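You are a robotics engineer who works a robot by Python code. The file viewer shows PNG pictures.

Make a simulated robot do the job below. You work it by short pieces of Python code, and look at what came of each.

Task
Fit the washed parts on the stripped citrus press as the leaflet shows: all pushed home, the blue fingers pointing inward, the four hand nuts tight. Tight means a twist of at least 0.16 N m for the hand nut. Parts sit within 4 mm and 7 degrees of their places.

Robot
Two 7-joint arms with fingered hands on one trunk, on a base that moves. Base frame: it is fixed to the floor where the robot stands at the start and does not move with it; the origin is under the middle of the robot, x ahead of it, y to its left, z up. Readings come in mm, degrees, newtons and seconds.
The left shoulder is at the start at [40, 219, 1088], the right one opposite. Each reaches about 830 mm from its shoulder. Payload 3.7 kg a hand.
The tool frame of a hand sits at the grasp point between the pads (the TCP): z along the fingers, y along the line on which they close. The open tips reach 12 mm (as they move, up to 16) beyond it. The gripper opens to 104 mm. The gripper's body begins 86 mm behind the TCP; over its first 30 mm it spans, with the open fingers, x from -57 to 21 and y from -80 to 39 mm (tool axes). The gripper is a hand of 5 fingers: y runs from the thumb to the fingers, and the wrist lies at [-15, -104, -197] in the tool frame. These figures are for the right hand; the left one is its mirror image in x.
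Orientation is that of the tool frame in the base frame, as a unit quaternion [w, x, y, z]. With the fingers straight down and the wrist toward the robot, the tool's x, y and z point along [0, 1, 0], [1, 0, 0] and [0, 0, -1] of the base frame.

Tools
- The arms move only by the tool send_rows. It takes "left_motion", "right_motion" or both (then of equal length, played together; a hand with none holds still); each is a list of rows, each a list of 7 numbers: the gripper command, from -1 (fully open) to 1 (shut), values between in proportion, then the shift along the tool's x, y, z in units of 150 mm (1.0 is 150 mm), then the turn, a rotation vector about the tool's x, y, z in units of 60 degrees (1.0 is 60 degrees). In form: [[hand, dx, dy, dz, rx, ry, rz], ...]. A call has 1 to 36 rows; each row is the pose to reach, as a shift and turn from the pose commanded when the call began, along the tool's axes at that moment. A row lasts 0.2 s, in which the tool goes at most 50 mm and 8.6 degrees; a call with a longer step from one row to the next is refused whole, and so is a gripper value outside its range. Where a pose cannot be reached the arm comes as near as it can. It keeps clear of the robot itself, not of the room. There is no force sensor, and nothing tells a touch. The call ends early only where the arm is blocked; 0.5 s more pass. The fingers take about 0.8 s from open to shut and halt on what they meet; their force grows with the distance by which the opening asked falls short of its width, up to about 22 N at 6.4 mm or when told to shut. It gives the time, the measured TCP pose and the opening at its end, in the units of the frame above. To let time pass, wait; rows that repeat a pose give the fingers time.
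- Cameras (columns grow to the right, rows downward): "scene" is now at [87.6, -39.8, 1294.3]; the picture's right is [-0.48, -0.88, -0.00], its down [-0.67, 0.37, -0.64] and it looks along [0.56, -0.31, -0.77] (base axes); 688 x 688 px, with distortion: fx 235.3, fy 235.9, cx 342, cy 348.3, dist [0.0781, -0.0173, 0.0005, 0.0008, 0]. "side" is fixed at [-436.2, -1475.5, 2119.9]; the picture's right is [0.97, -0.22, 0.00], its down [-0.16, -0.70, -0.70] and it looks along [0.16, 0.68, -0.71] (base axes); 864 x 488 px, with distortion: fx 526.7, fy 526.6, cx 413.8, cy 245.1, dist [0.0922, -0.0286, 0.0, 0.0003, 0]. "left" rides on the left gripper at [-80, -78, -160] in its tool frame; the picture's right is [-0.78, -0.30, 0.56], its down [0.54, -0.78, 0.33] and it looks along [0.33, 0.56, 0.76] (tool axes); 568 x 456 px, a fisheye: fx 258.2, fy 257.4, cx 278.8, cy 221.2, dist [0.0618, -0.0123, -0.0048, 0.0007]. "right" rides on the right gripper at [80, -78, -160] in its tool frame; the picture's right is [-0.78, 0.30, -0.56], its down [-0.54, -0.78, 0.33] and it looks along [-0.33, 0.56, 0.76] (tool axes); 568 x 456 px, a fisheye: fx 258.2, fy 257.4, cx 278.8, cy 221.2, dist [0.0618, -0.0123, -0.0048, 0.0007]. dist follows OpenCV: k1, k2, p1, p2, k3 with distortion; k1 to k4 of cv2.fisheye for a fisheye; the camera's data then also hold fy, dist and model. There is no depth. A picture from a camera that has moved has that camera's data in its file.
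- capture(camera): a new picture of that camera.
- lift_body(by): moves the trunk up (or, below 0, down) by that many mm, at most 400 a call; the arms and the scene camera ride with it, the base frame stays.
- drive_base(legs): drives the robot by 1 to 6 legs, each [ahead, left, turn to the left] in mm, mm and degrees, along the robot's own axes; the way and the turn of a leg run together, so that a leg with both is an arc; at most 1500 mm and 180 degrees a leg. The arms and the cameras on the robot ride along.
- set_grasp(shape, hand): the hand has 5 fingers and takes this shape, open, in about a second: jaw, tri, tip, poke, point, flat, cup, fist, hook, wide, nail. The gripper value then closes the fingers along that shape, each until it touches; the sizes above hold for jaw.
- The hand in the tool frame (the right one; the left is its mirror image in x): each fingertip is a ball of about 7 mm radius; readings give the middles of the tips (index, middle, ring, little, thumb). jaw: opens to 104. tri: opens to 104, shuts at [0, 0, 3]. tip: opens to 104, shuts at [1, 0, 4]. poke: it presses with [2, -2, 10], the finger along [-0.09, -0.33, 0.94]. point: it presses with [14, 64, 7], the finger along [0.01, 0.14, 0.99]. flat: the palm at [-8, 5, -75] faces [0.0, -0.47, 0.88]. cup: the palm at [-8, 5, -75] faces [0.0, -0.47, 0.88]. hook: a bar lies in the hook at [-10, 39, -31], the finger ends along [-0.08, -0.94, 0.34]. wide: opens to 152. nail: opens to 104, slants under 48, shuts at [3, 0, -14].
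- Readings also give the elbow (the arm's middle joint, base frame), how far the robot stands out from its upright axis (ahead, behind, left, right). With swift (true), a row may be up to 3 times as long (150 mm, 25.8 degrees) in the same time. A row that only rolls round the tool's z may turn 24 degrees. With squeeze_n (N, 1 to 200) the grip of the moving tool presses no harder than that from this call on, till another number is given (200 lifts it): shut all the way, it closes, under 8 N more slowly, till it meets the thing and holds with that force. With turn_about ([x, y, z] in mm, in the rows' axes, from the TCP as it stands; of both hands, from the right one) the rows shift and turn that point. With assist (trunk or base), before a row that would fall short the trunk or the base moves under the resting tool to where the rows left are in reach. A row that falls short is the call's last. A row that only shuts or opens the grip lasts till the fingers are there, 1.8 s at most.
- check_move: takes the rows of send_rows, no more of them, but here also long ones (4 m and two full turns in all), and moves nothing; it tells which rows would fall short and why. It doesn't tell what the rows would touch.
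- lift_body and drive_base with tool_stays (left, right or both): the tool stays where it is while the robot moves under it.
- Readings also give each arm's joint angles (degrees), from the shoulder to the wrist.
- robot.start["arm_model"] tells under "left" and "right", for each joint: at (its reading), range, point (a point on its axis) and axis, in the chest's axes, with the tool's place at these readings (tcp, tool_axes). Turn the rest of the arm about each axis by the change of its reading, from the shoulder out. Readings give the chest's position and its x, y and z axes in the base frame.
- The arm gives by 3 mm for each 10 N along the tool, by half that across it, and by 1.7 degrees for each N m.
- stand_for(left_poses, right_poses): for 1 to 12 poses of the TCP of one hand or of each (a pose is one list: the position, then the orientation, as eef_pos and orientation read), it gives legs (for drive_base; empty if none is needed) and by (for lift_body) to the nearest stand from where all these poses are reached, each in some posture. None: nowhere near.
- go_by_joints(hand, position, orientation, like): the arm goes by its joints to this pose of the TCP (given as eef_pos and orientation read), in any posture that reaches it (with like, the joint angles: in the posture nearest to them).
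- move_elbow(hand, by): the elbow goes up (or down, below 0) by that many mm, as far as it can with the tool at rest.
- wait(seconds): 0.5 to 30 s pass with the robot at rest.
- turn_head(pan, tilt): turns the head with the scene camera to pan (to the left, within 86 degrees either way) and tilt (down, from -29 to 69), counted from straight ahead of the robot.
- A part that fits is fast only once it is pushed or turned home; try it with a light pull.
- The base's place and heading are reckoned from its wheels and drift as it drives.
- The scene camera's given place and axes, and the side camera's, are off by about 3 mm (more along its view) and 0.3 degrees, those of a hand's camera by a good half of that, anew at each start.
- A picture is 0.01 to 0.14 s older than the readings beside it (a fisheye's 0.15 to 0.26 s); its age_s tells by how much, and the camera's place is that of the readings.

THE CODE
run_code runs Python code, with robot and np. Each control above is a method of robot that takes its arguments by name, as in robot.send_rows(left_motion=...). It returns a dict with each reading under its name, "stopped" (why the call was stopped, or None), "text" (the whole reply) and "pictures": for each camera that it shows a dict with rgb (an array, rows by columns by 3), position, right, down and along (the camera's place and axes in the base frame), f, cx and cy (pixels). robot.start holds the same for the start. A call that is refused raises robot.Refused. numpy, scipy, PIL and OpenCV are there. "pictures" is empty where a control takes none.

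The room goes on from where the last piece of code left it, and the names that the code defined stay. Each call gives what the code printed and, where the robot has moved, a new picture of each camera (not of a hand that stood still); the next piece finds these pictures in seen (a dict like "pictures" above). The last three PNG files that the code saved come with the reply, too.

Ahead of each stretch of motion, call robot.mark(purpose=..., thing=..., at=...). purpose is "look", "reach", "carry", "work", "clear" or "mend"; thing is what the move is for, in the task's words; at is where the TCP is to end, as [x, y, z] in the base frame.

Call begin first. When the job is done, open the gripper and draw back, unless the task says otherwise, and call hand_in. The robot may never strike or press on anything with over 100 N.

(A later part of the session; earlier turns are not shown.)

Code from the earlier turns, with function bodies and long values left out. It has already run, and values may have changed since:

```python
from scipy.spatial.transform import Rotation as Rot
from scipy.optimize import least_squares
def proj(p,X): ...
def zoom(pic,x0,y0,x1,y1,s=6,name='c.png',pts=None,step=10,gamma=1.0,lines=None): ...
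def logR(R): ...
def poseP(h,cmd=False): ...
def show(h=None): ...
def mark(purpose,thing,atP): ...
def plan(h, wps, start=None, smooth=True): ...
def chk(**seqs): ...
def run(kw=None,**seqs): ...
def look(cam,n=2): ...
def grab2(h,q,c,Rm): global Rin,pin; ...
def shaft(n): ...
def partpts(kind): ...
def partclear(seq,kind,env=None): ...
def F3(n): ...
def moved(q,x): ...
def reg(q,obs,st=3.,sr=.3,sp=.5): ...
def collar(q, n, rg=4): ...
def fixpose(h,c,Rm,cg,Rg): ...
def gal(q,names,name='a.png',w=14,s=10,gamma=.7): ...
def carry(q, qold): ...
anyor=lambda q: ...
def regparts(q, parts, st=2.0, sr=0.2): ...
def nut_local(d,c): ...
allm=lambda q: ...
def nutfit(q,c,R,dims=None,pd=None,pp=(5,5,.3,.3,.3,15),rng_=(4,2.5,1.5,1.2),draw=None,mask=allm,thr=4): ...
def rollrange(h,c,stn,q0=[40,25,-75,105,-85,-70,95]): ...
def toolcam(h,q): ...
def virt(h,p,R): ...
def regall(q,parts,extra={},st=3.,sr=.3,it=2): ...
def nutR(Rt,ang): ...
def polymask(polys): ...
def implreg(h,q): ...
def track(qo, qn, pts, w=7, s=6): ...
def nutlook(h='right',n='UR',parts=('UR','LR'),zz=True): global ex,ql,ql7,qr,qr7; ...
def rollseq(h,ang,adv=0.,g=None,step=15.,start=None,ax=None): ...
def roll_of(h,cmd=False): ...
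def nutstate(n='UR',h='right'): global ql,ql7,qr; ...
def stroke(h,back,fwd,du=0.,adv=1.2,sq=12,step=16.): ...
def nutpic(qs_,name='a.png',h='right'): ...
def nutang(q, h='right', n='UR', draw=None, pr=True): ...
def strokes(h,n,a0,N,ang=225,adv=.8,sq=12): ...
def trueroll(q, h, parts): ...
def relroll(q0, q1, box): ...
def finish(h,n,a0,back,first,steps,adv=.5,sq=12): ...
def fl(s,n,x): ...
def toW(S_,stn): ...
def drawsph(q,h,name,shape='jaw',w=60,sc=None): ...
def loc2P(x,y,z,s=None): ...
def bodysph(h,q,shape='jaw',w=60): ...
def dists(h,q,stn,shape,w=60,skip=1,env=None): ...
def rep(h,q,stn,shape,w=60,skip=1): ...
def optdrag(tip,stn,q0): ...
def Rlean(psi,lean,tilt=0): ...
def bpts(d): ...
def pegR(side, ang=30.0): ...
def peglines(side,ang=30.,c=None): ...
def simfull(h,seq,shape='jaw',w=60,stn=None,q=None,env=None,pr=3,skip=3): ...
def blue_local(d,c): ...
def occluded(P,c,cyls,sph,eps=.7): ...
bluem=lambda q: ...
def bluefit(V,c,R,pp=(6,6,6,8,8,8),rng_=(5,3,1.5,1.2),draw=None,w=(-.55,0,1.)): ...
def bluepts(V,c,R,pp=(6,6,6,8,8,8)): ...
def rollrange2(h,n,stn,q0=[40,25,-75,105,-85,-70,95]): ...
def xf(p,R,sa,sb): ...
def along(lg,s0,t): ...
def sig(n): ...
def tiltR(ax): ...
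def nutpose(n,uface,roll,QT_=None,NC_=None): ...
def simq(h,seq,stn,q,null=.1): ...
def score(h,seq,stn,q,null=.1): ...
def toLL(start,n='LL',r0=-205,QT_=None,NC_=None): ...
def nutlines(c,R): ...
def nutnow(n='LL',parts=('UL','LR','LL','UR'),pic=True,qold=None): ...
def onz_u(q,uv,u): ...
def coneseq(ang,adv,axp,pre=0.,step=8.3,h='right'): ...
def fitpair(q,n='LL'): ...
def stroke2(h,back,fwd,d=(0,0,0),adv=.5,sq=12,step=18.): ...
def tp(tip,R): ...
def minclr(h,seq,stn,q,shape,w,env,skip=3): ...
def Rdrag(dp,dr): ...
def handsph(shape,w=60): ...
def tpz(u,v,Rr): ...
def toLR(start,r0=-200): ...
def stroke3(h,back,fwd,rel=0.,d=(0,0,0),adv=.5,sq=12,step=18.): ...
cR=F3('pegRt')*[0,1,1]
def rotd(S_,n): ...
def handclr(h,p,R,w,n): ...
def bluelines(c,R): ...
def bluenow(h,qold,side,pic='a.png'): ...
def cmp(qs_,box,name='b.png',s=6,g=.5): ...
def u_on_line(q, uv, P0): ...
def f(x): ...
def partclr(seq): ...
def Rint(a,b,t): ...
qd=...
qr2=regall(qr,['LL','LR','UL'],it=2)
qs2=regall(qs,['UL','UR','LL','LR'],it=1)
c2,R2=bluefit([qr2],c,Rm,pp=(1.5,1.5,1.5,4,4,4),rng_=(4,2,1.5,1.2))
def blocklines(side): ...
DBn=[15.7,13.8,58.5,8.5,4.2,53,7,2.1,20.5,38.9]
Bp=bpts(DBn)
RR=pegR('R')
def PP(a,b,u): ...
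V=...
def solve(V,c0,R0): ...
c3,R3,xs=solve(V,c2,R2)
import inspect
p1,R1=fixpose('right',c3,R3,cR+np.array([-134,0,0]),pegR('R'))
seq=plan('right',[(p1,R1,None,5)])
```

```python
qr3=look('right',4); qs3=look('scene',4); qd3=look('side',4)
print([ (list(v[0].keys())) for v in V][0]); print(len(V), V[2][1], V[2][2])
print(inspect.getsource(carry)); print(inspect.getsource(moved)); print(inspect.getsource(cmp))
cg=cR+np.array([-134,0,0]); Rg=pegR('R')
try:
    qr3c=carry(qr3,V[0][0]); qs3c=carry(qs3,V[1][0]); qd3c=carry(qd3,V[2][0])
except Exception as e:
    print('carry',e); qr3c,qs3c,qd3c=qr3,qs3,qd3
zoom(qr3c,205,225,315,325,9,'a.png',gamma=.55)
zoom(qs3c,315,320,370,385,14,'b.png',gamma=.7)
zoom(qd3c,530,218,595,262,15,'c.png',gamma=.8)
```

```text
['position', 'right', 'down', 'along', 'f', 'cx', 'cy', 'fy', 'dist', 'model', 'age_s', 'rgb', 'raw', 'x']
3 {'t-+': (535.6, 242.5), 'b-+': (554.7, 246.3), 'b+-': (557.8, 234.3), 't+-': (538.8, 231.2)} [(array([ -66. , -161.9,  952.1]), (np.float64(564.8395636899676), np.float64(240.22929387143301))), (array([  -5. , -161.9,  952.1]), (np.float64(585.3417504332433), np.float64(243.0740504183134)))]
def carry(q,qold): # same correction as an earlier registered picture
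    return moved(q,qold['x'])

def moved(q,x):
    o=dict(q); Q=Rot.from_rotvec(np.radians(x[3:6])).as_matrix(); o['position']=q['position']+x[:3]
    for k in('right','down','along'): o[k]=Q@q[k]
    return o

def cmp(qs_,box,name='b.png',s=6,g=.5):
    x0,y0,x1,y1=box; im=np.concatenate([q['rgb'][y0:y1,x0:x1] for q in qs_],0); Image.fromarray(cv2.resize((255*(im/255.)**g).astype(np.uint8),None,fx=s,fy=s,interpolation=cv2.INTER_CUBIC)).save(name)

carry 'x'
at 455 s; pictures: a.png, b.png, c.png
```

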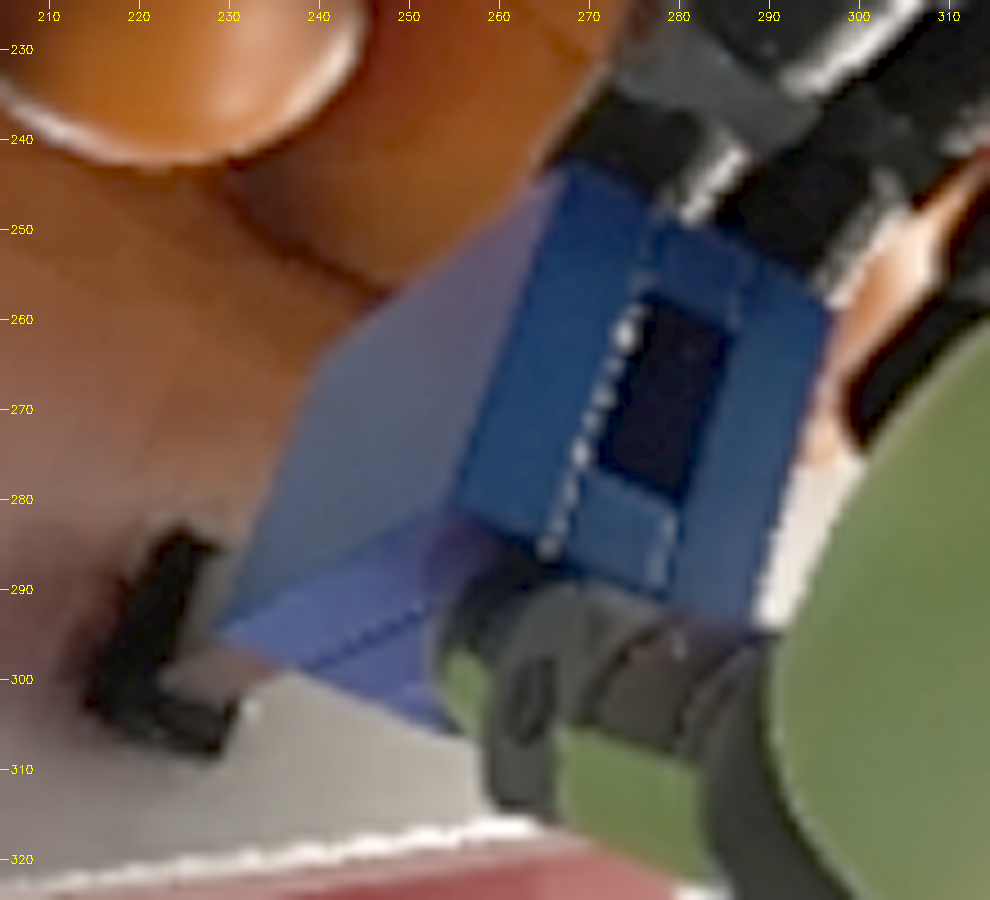

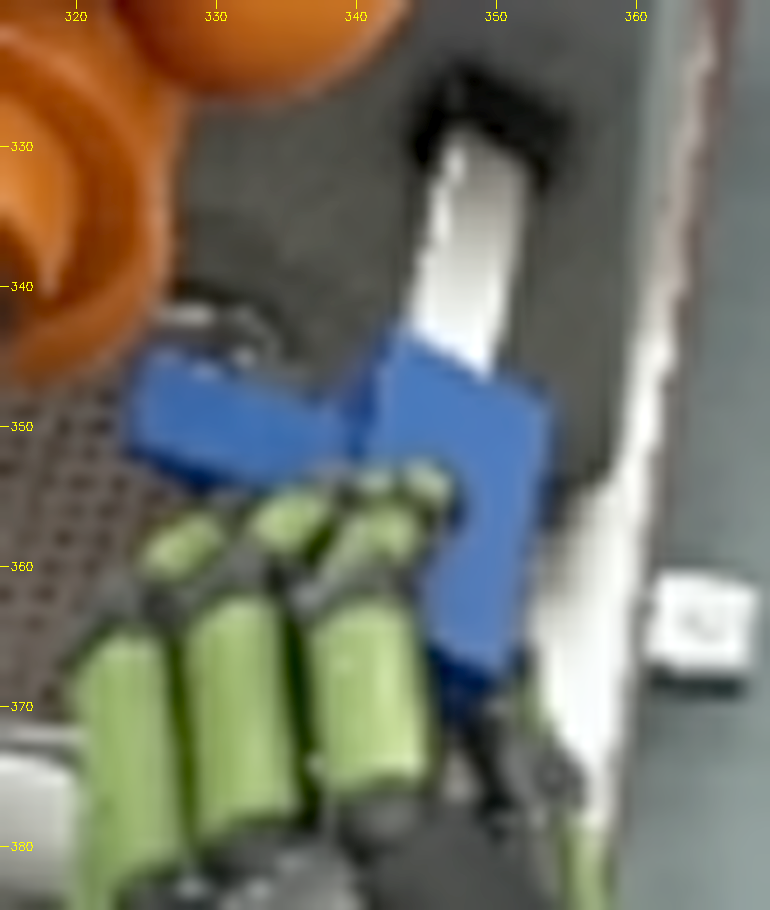

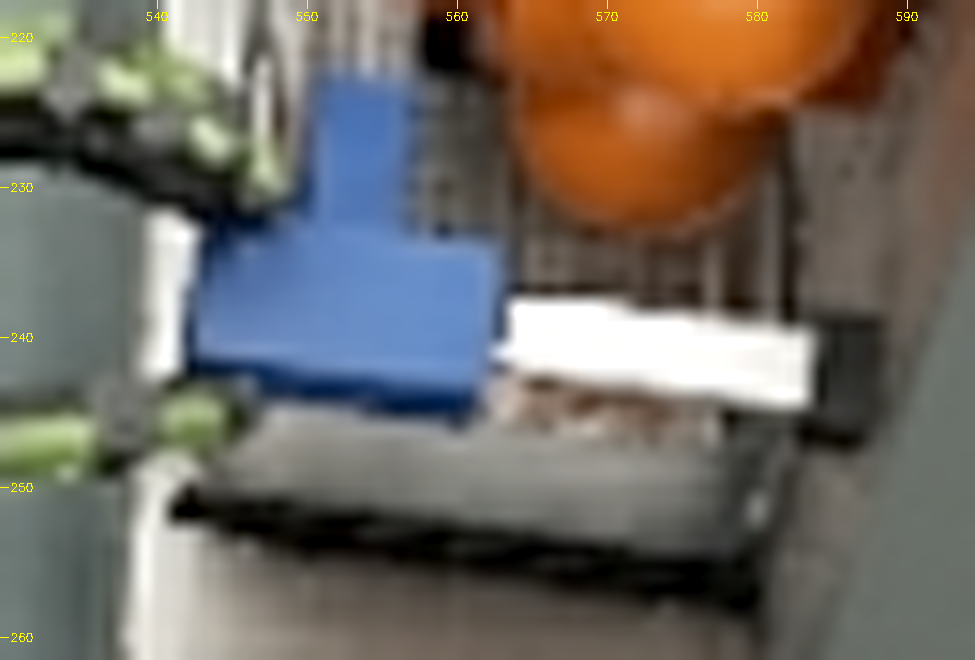

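```python
print([('x' in v[0]) for v in V],[v[3] for v in V])
qr3c=carry(qr3,V[0][0]) if 'x' in V[0][0] else qr3
qs3c=carry(qs3,V[1][0]) if 'x' in V[1][0] else qs3
qd3c=carry(qd3,V[2][0]) if 'x' in V[2][0] else qd3
qr3c['x']=V[0][0]['x']
print(V[1][0].keys()); print(V[1][0]['position'],qs3['position'],V[2][0]['position'],qd3['position'])
print(V[0][0]['x'])
print(proj(qr3c,np.array([a for a,b in V[0][2]])))
print(proj(V[0][0],np.array([a for a,b in V[0][2]])))
print(proj(qs3c,np.array([a for a,b in V[1][2]])), proj(V[1][0],np.array([a for a,b in V[1][2]])))
zoom(qr3c,260,80,360,200,7,'a.png',gamma=.55,pts=np.array([a for a,b in V[0][2]]))
zoom(V[0][0],260,80,360,200,7,'b.png',gamma=.55,pts=np.array([a for a,b in V[0][2]]))
cmp([V[0][0],qr3c],(205,275,255,320),'c.png',s=10)
```

```text
[True, True, False] [0.5, 0.3, 0.35]
dict_keys(['position', 'right', 'down', 'along', 'f', 'cx', 'cy', 'fy', 'dist', 'model', 'age_s', 'rgb', 'raw', 'x'])
[-463.7 -217.5 1372.2] [-461.2 -218.3 1371.3] [ -281.1 -1396.6  2120.1] [ -281.1 -1396.6  2120.1]
[-0.2  3.8  1.5 -0.1 -0.1 -0. ]
[[210.2 304.7]
 [227.5 310.2]
 [218.7 302. ]
 [221.  284.1]
 [299.  183.9]
 [272.2  82.9]
 [337.2 106.3]]
[[215.7 307.3]
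 [231.7 312.7]
 [223.5 304.9]
 [226.  288.1]
 [297.1 195. ]
 [274.4  95.8]
 [339.6 115.7]]
[[346.2 346.5]
 [349.4 331.8]] [[346.2 346.1]
 [349.4 331.4]]
at 455 s; pictures: a.png, b.png, c.png
```

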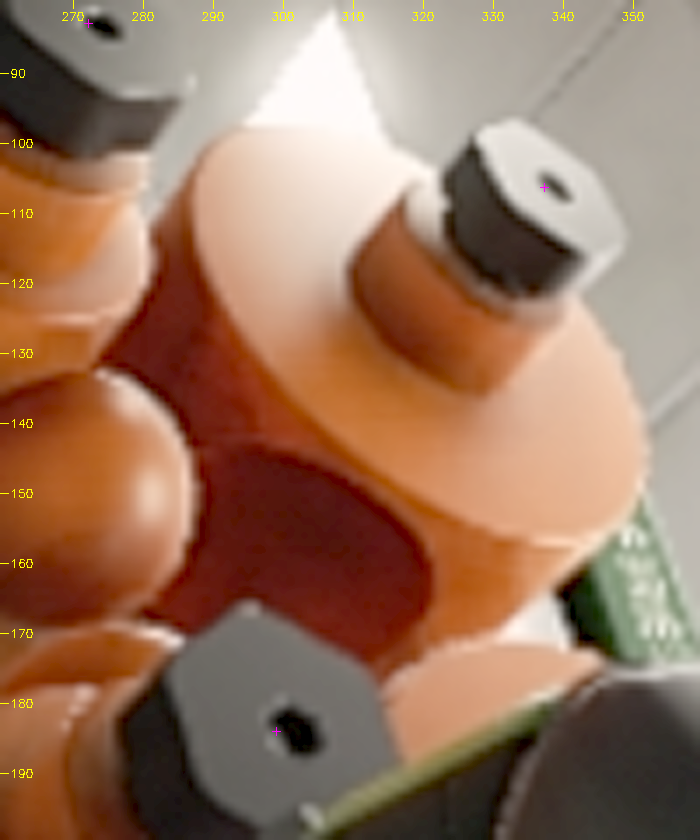

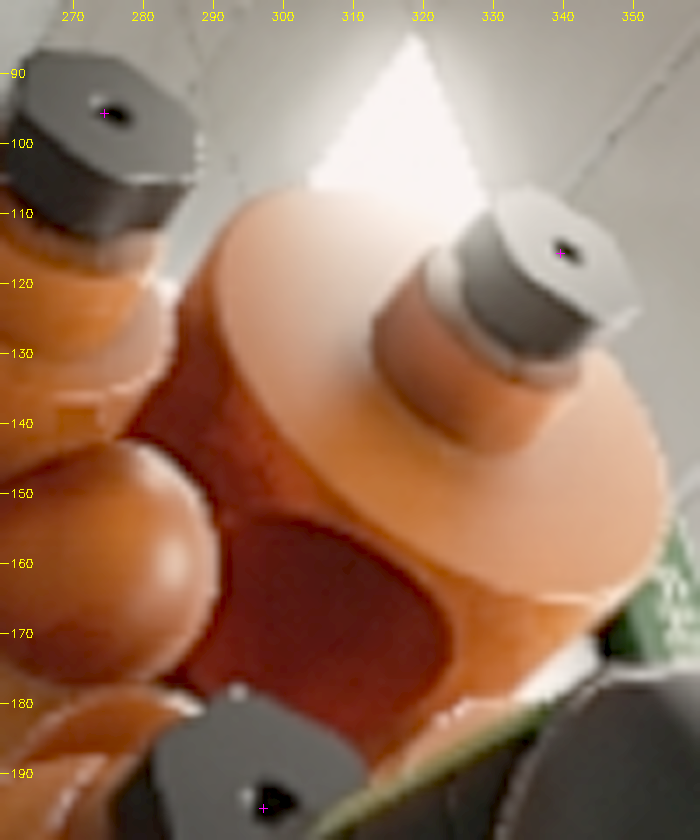

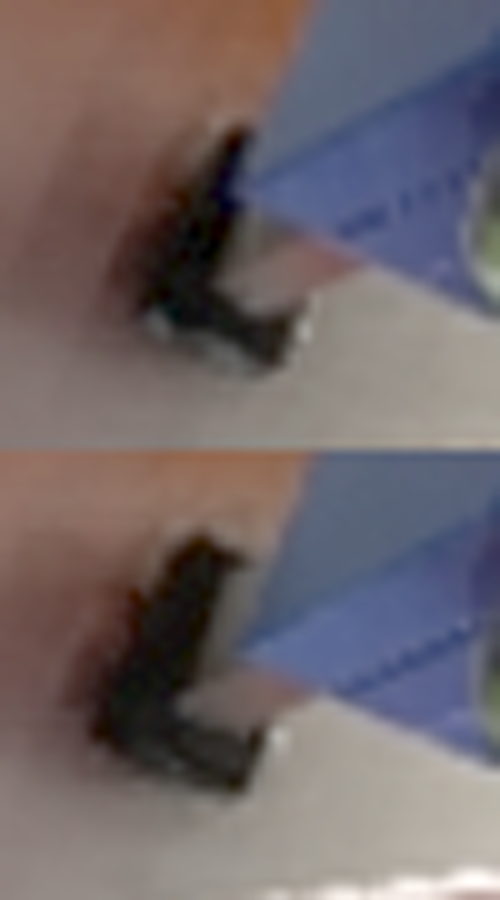

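```python
A=np.array
sh=proj(qs3c,A([a for a,b in V[1][2]]))-proj(V[1][0],A([a for a,b in V[1][2]]))
V3=[(qr3c,{'t++':(267.6,242.3),'t+-':(297.1,259.6),'t-+':(254.5,280.7),'b++':(240.1,264.0),'b-+':(228.4,295.3),'s++':(276.2,256.8),'s+-':(286.2,261.8),'s--':(280.6,281.2),'s-+':(270.3,276.2)},
     [(A([3.,-168,938]),(214.0,302.9)),(A([-9,-177.2,953.9]),(229.2,308.6)),(A([-9,-167,944.9]),(222.0,300.4)),(A([-9,-146.7,950.3]),(224.3,283.3)),(A([-125,-78.3,999.4]),(302.0,184.3)),(A([-125,78.3,999.4]),(274.4,83.1)),(A([-125,78.3,1111.9]),(338.9,106.3))],.5),
    (qs3c,{'b+-':(342.96,342.75),'b--':(353.97,348.5),'t--':(350.96,367.5)},[(a,tuple(A(b)+s_)) for (a,b),s_ in zip(V[1][2],sh)],.3),
    (qd3c,{'t-+':(542.2,242.5),'b-+':(560.9,245.9),'b+-':(563.07,233.7)},V[2][2],.35)]
c4,R4,x4=solve(V3,cg,Rg)
for i,(q,box,s_,nm,g_) in enumerate([(qr3c,(205,225,315,325),9,'a.png',.55),(qs3c,(315,320,370,385),14,'b.png',.7),(qd3c,(530,218,595,262),15,'c.png',.8)]):
    zoom(moved(q,x4[6+6*i:12+6*i]),*box,s_,nm,gamma=g_,lines=peglines('R')+bluelines(c4,R4))
```

```text
top [-132.6   -0.3   -0.7] bottom [-74.1  -0.4  -1. ] rot(world) [-1.4  0.2 -0.1] sd [0.5 0.4 0.5 0.5 0.4 0.3] rms 0.84 cam [-1.3  0.2 -3.4  0.   0.1 -0.3]
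at 455 s; pictures: a.png, b.png, c.png
```

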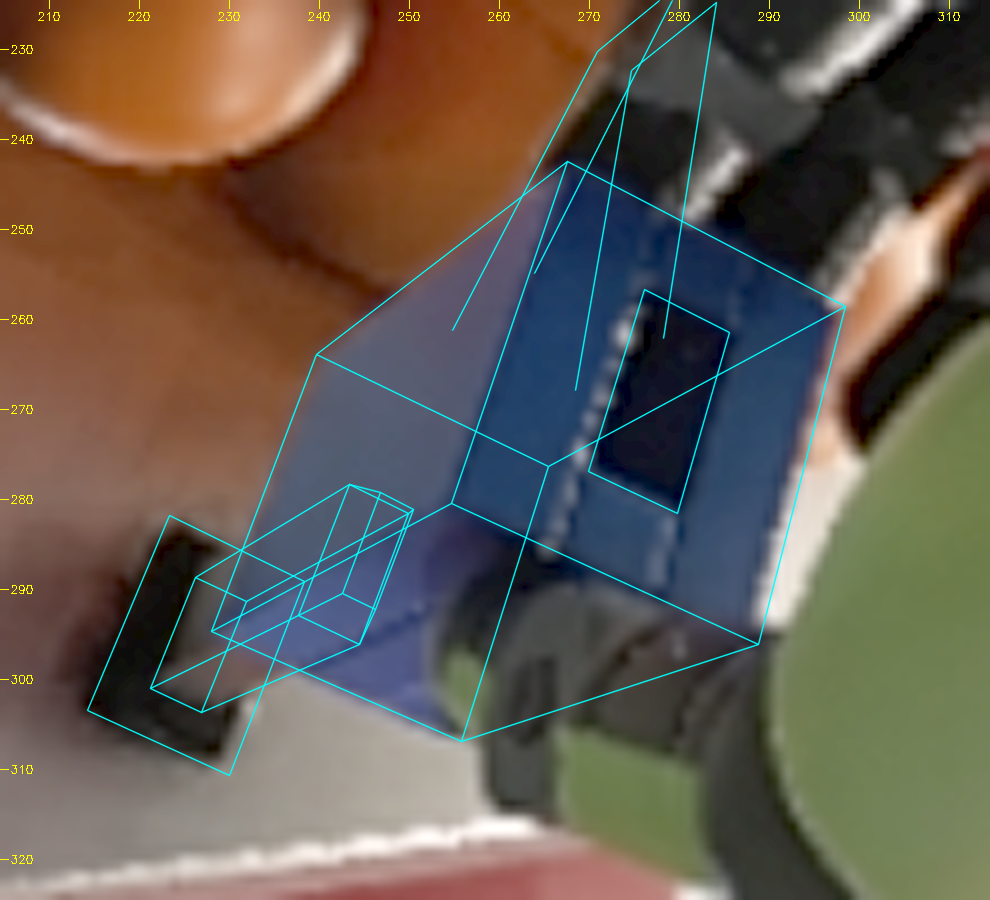

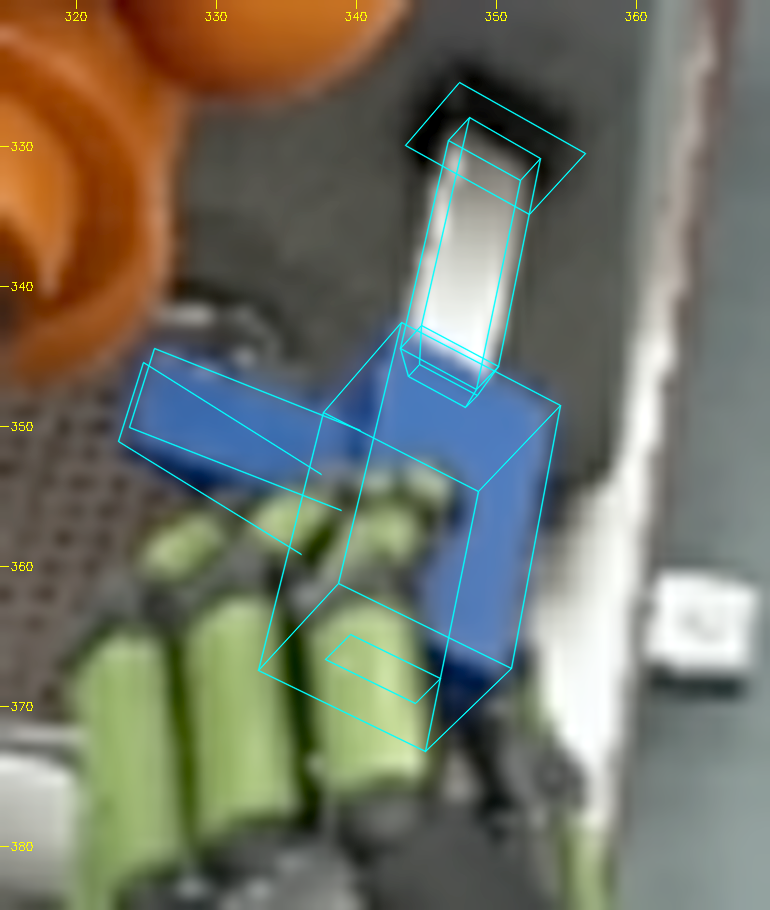

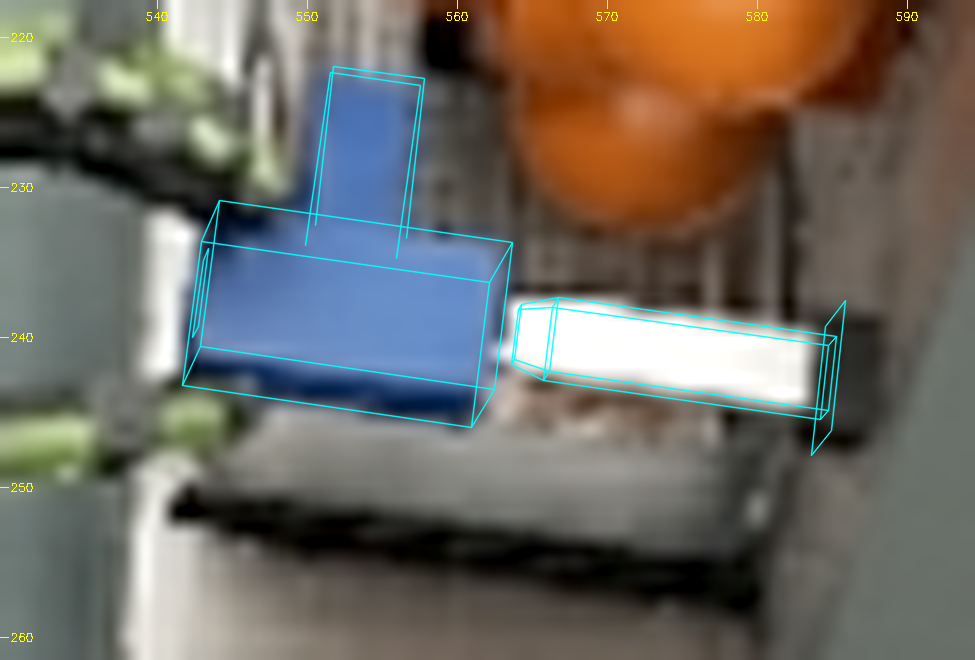

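```python
grab2('right',qr3c,c4,R4)
pa,Ra=fixpose('right',c4,R4,cR+A([-130.5,0,0]),pegR('R'))
pb=pa+A([20,0,0])
seq=plan('right',[(pa,Ra,None,2),(pb,Ra,None,3)],smooth=False)
print(len(seq)); chk(right=seq)
r=run({'squeeze_n':18},right=seq); show('right')
qr4=look('right',3); qd4=look('side',3)
zoom(qr4,205,225,315,325,9,'a.png',gamma=.55)
zoom(moved(qd4,x4[18:24]),530,218,595,262,15,'c.png',gamma=.8,lines=peglines('R')+bluelines(cR+A([-110.5,0,0]),pegR('R')))
```

```text
part in tool [ 2.   3.7 -5.5] axis [0.108, 0.032, -0.994]
9
check: every row is in reach
right fingertips at the last pose, as now bent (base frame): [[250.0, -414.0, 957.0], [248.0, -422.0, 972.0], [240.0, -434.0, 983.0], [228.0, -436.0, 998.0], [235.0, -449.0, 941.0]]
right P [-103.4 -165.5  952.5] err [-1.1 -2.1  0. ] [ 0.1 -0.   0.1] w 24.7 q [ 43.  36. -93. 121. -67. -67.  42.] elb [-252.9 -566.2  962.6] (90, 'counter', 29)
stance [-552.4 -232.3   12.1 1161.2] t 457.0
at 457 s; pictures: scene, right, side, a.png, c.png
```

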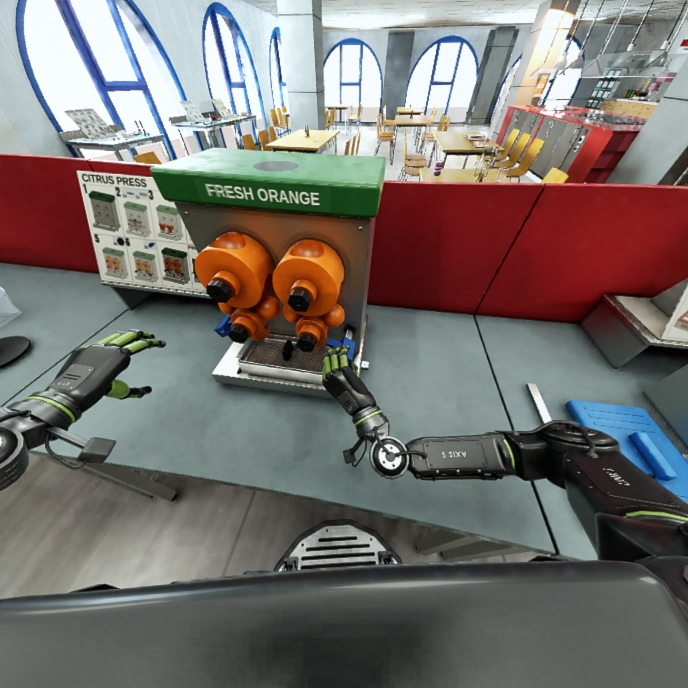

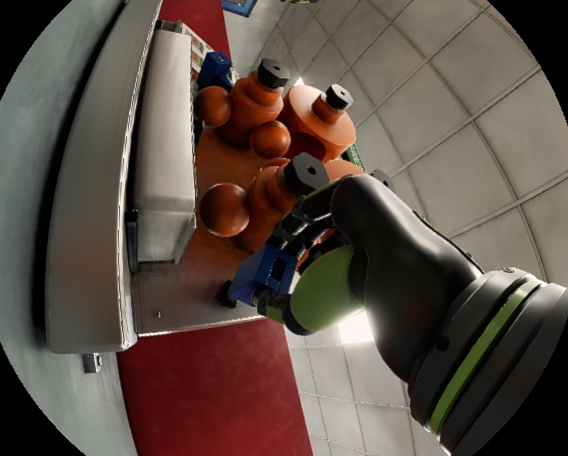

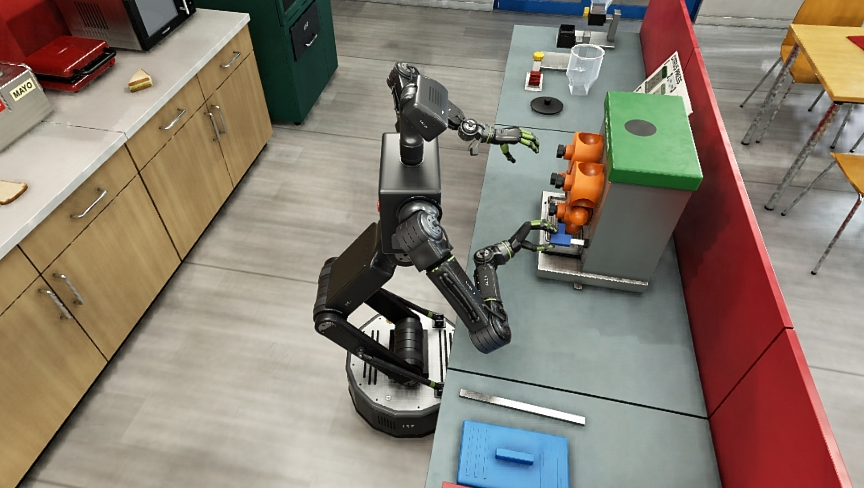

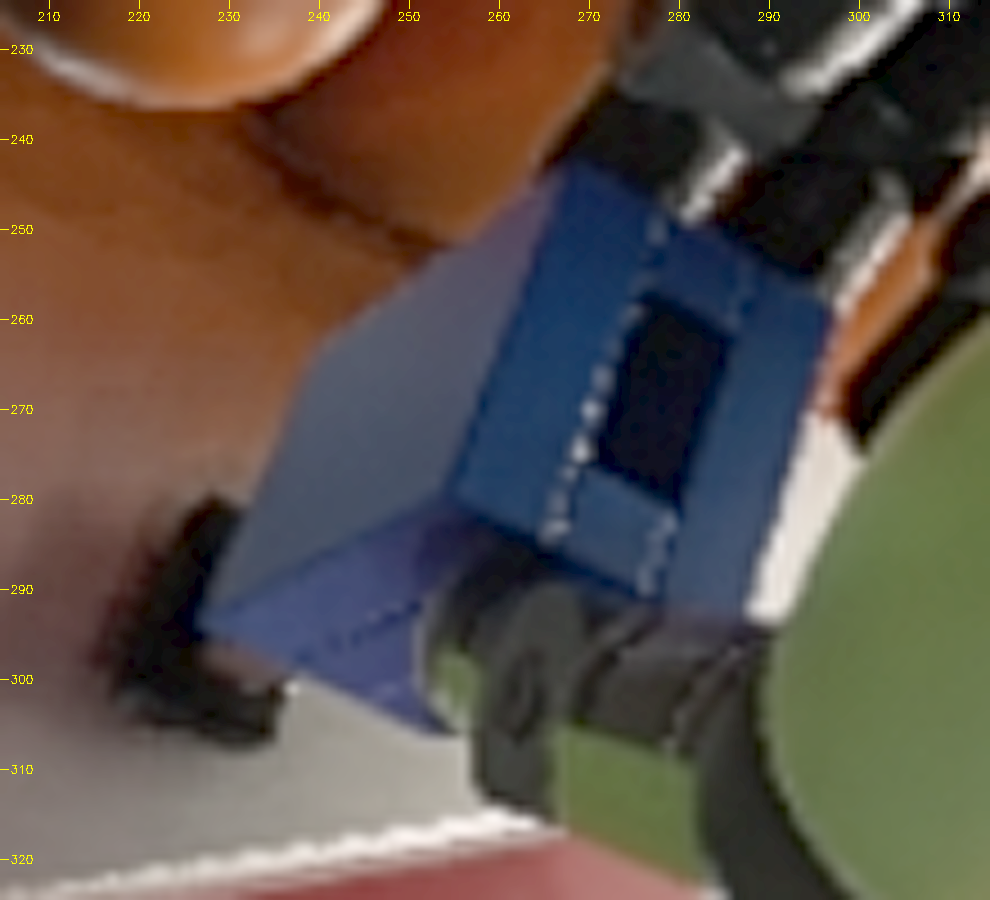

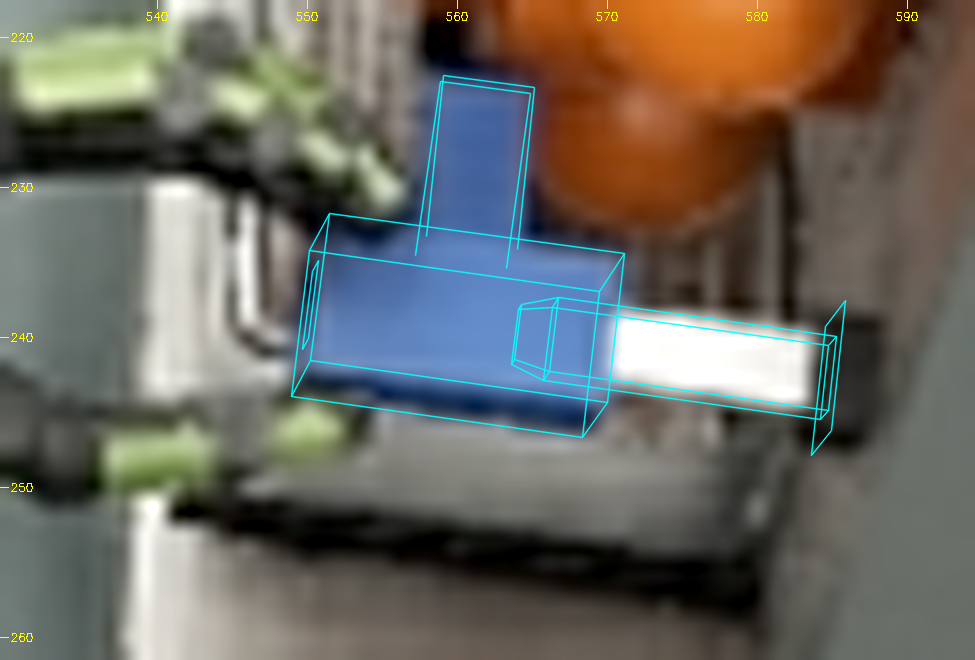

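```python
pc,Rc=poseP('right',True); pm,Rm_=poseP('right')
for du in (0,10,20,30,40,46):
    print(du,[handclr('right',pm+A([du,0,0]),Rm_,w,'LR') for w in (25,42)])
qs4=look('scene',3)
zoom(qs4,270,290,370,385,9,'b.png',gamma=.7)
```

```text
0 [{'rotor': (33, 22), 'counter': 28, 'plate': 75, 'tub': 56, 'body': 94, 'drums': 54}, {'rotor': (25, 22), 'counter': 28, 'plate': 75, 'tub': 59, 'body': 95, 'drums': 48}]
10 [{'rotor': (32, 22), 'counter': 28, 'plate': 72, 'tub': 56, 'body': 84, 'drums': 49}, {'rotor': (24, 22), 'counter': 28, 'plate': 72, 'tub': 59, 'body': 85, 'drums': 43}]
20 [{'rotor': (28, 21), 'counter': 28, 'plate': 70, 'tub': 56, 'body': 74, 'drums': 43}, {'rotor': (21, 21), 'counter': 28, 'plate': 70, 'tub': 59, 'body': 75, 'drums': 37}]
30 [{'rotor': (25, 22), 'counter': 28, 'plate': 69, 'tub': 56, 'body': 64, 'drums': 39}, {'rotor': (18, 21), 'counter': 28, 'plate': 69, 'tub': 56, 'body': 65, 'drums': 33}]
40 [{'rotor': (20, 22), 'counter': 28, 'plate': 69, 'tub': 54, 'body': 54, 'drums': 35}, {'rotor': (12, 22), 'counter': 28, 'plate': 69, 'tub': 54, 'body': 55, 'drums': 29}]
46 [{'rotor': (18, 27), 'counter': 28, 'plate': 69, 'tub': 53, 'body': 48, 'drums': 32}, {'rotor': (10, 22), 'counter': 28, 'plate': 69, 'tub': 53, 'body': 49, 'drums': 26}]
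at 457 s; pictures: b.png
```

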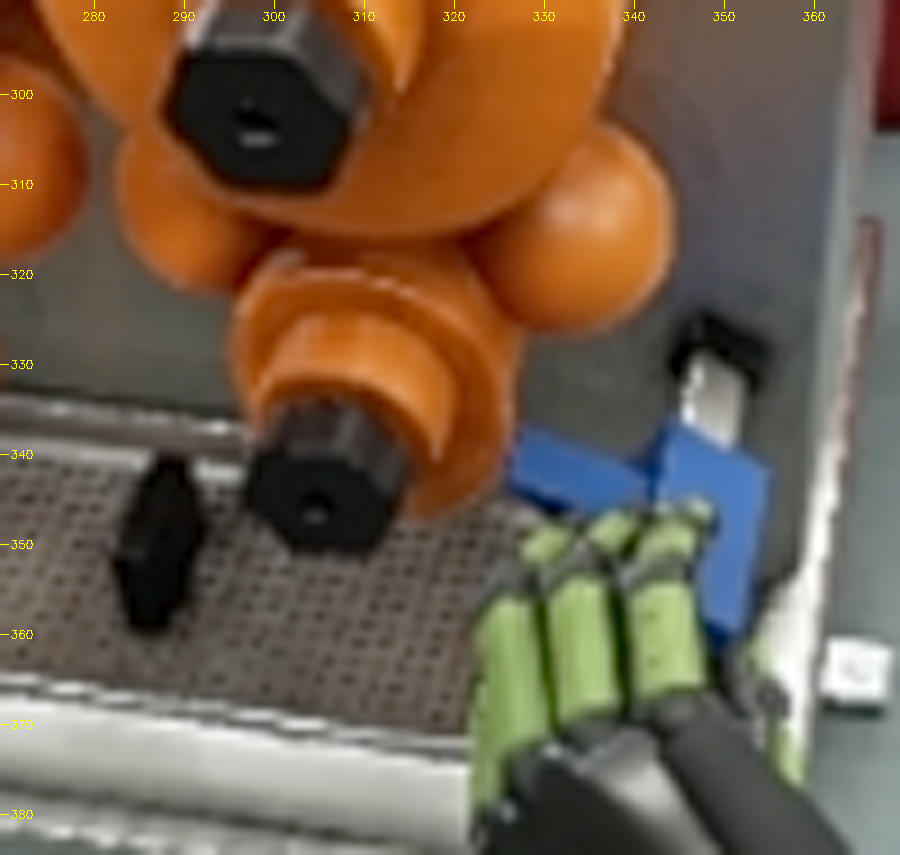

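```python
pc,Rc=poseP('right',True)
mark('work','blue finger 2',pc+A([41,0,0]))
seq=plan('right',[(pc+A([36,0,0]),Rc,None,4.5),(pc+A([48,0,0]),Rc,None,2.5)],smooth=False)
print(len(seq)); chk(right=seq)
r=run({'squeeze_n':18},right=seq); show('right')
qr5=look('right',3); qd5=look('side',3); qs5=look('scene',3)
zoom(qr5,205,225,315,325,9,'a.png',gamma=.55)
zoom(moved(carry(qs5,V[1][0]),x4[12:18]),310,300,375,370,12,'b.png',gamma=.7,lines=bluelines(cR+A([-69.5,0,0]),pegR('R')))
zoom(moved(qd5,x4[18:24]),530,218,595,262,15,'c.png',gamma=.8,lines=bluelines(cR+A([-69.5,0,0]),pegR('R')))
```

```text
13
check: every row is in reach
right fingertips at the last pose, as now bent (base frame): [[293.0, -434.0, 957.0], [292.0, -442.0, 972.0], [284.0, -454.0, 983.0], [271.0, -456.0, 998.0], [278.0, -469.0, 941.0]]
right P [ -61.7 -164.6  952.1] err [-7.3 -1.2 -0.4] [0.2 0.  0.2] w 25.3 q [ 47.  36. -91. 116. -65. -62.  47.] elb [-240.3 -567.   978.4] (131, 'counter', 28)
stance [-554.8 -233.3   12.1 1160.2] t 459.8
at 460 s; pictures: scene, right, side, a.png, b.png, c.png
```

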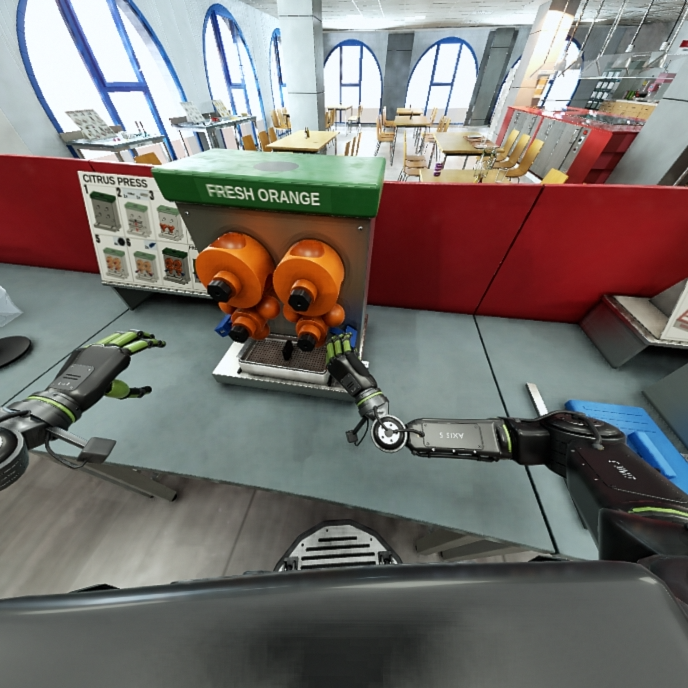

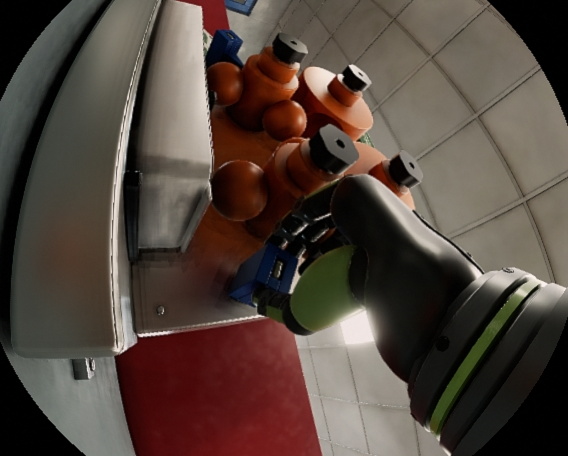

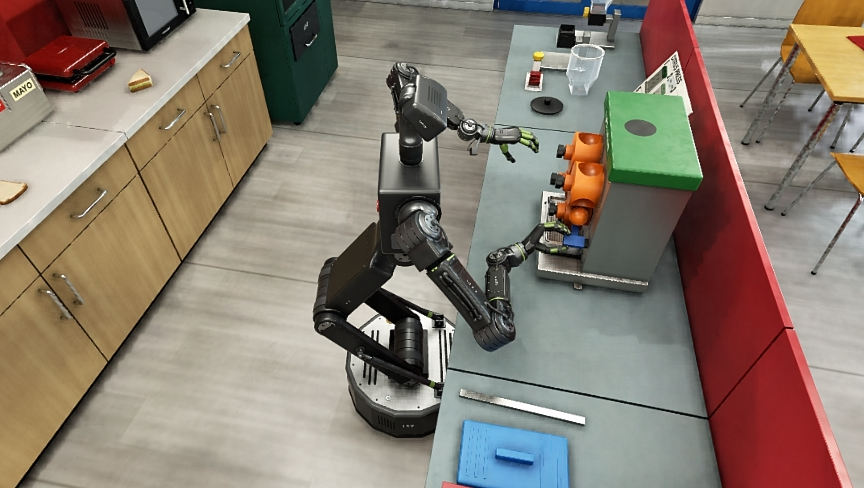

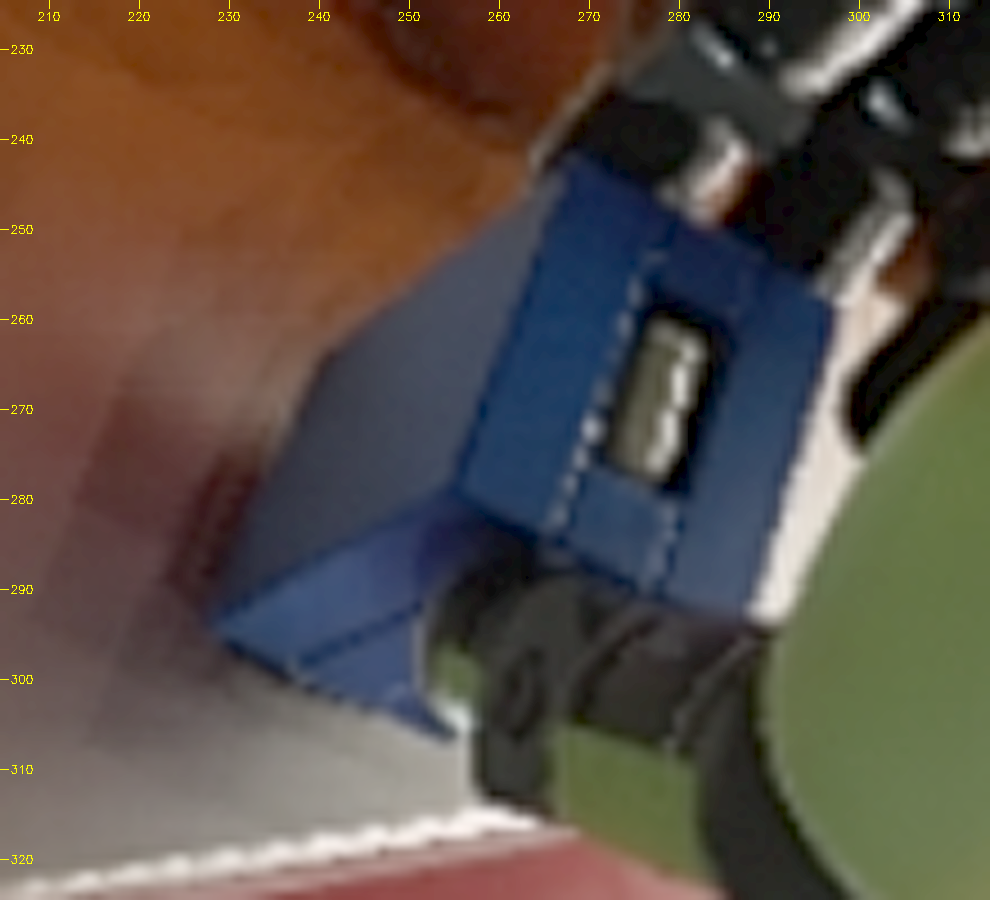

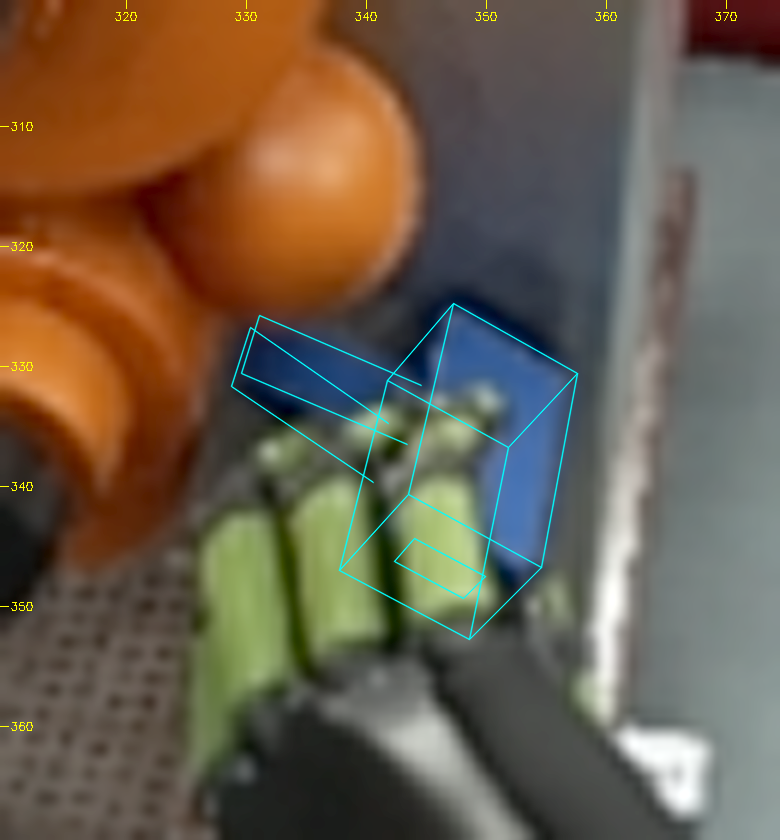

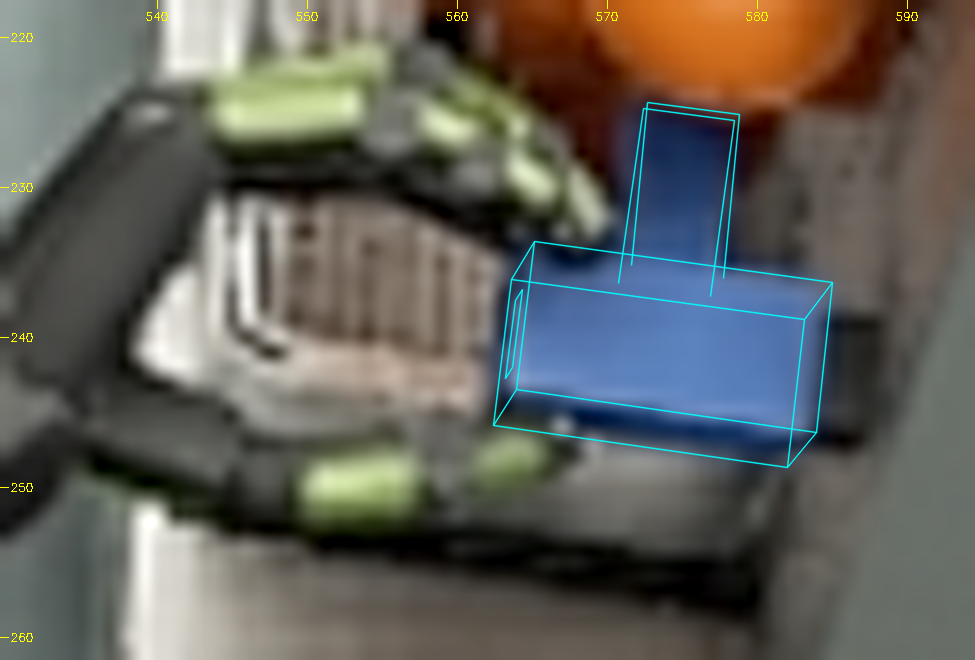

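```python
ph,Rh=poseP('right',True)
r=run({'squeeze_n':18},right=plan('right',[(ph+A([4,0,0]),Rh,None,2)],smooth=False)); show('right')
qr6=look('right',3); qd6=look('side',4)
r=run({'squeeze_n':18},right=plan('right',[(ph+A([-8,0,0]),Rh,None,3)],smooth=False)); show('right')
qr7=look('right',3); qd7=look('side',4)
cmp([qr5,qr6,qr7],(220,235,310,310),'a.png',s=5)
cmp([qd5,qd6,qd7],(550,226,595,252),'b.png',s=13,g=.8)
```

```text
right P [ -61.9 -163.2  953. ] err [-11.5   0.2   0.5] [0.2 0.1 0.4] w 25.8 q [ 47.  36. -91. 115. -65. -62.  47.] elb [-241.8 -568.   978.6] (134, 'counter', 27)
stance [-555.7 -232.3   12.1 1159.4] t 460.5
right P [ -62.2 -164.2  952.4] err [ 0.2 -0.9 -0.1] [-0.1 -0.2  0.2] w 24.3 q [ 47.  36. -92. 116. -65. -63.  47.] elb [-240.2 -567.3  978.8] (129, 'counter', 28)
stance [-552.6 -232.2   12.1 1160.1] t 461.6
at 462 s; pictures: scene, side, a.png, b.png
```

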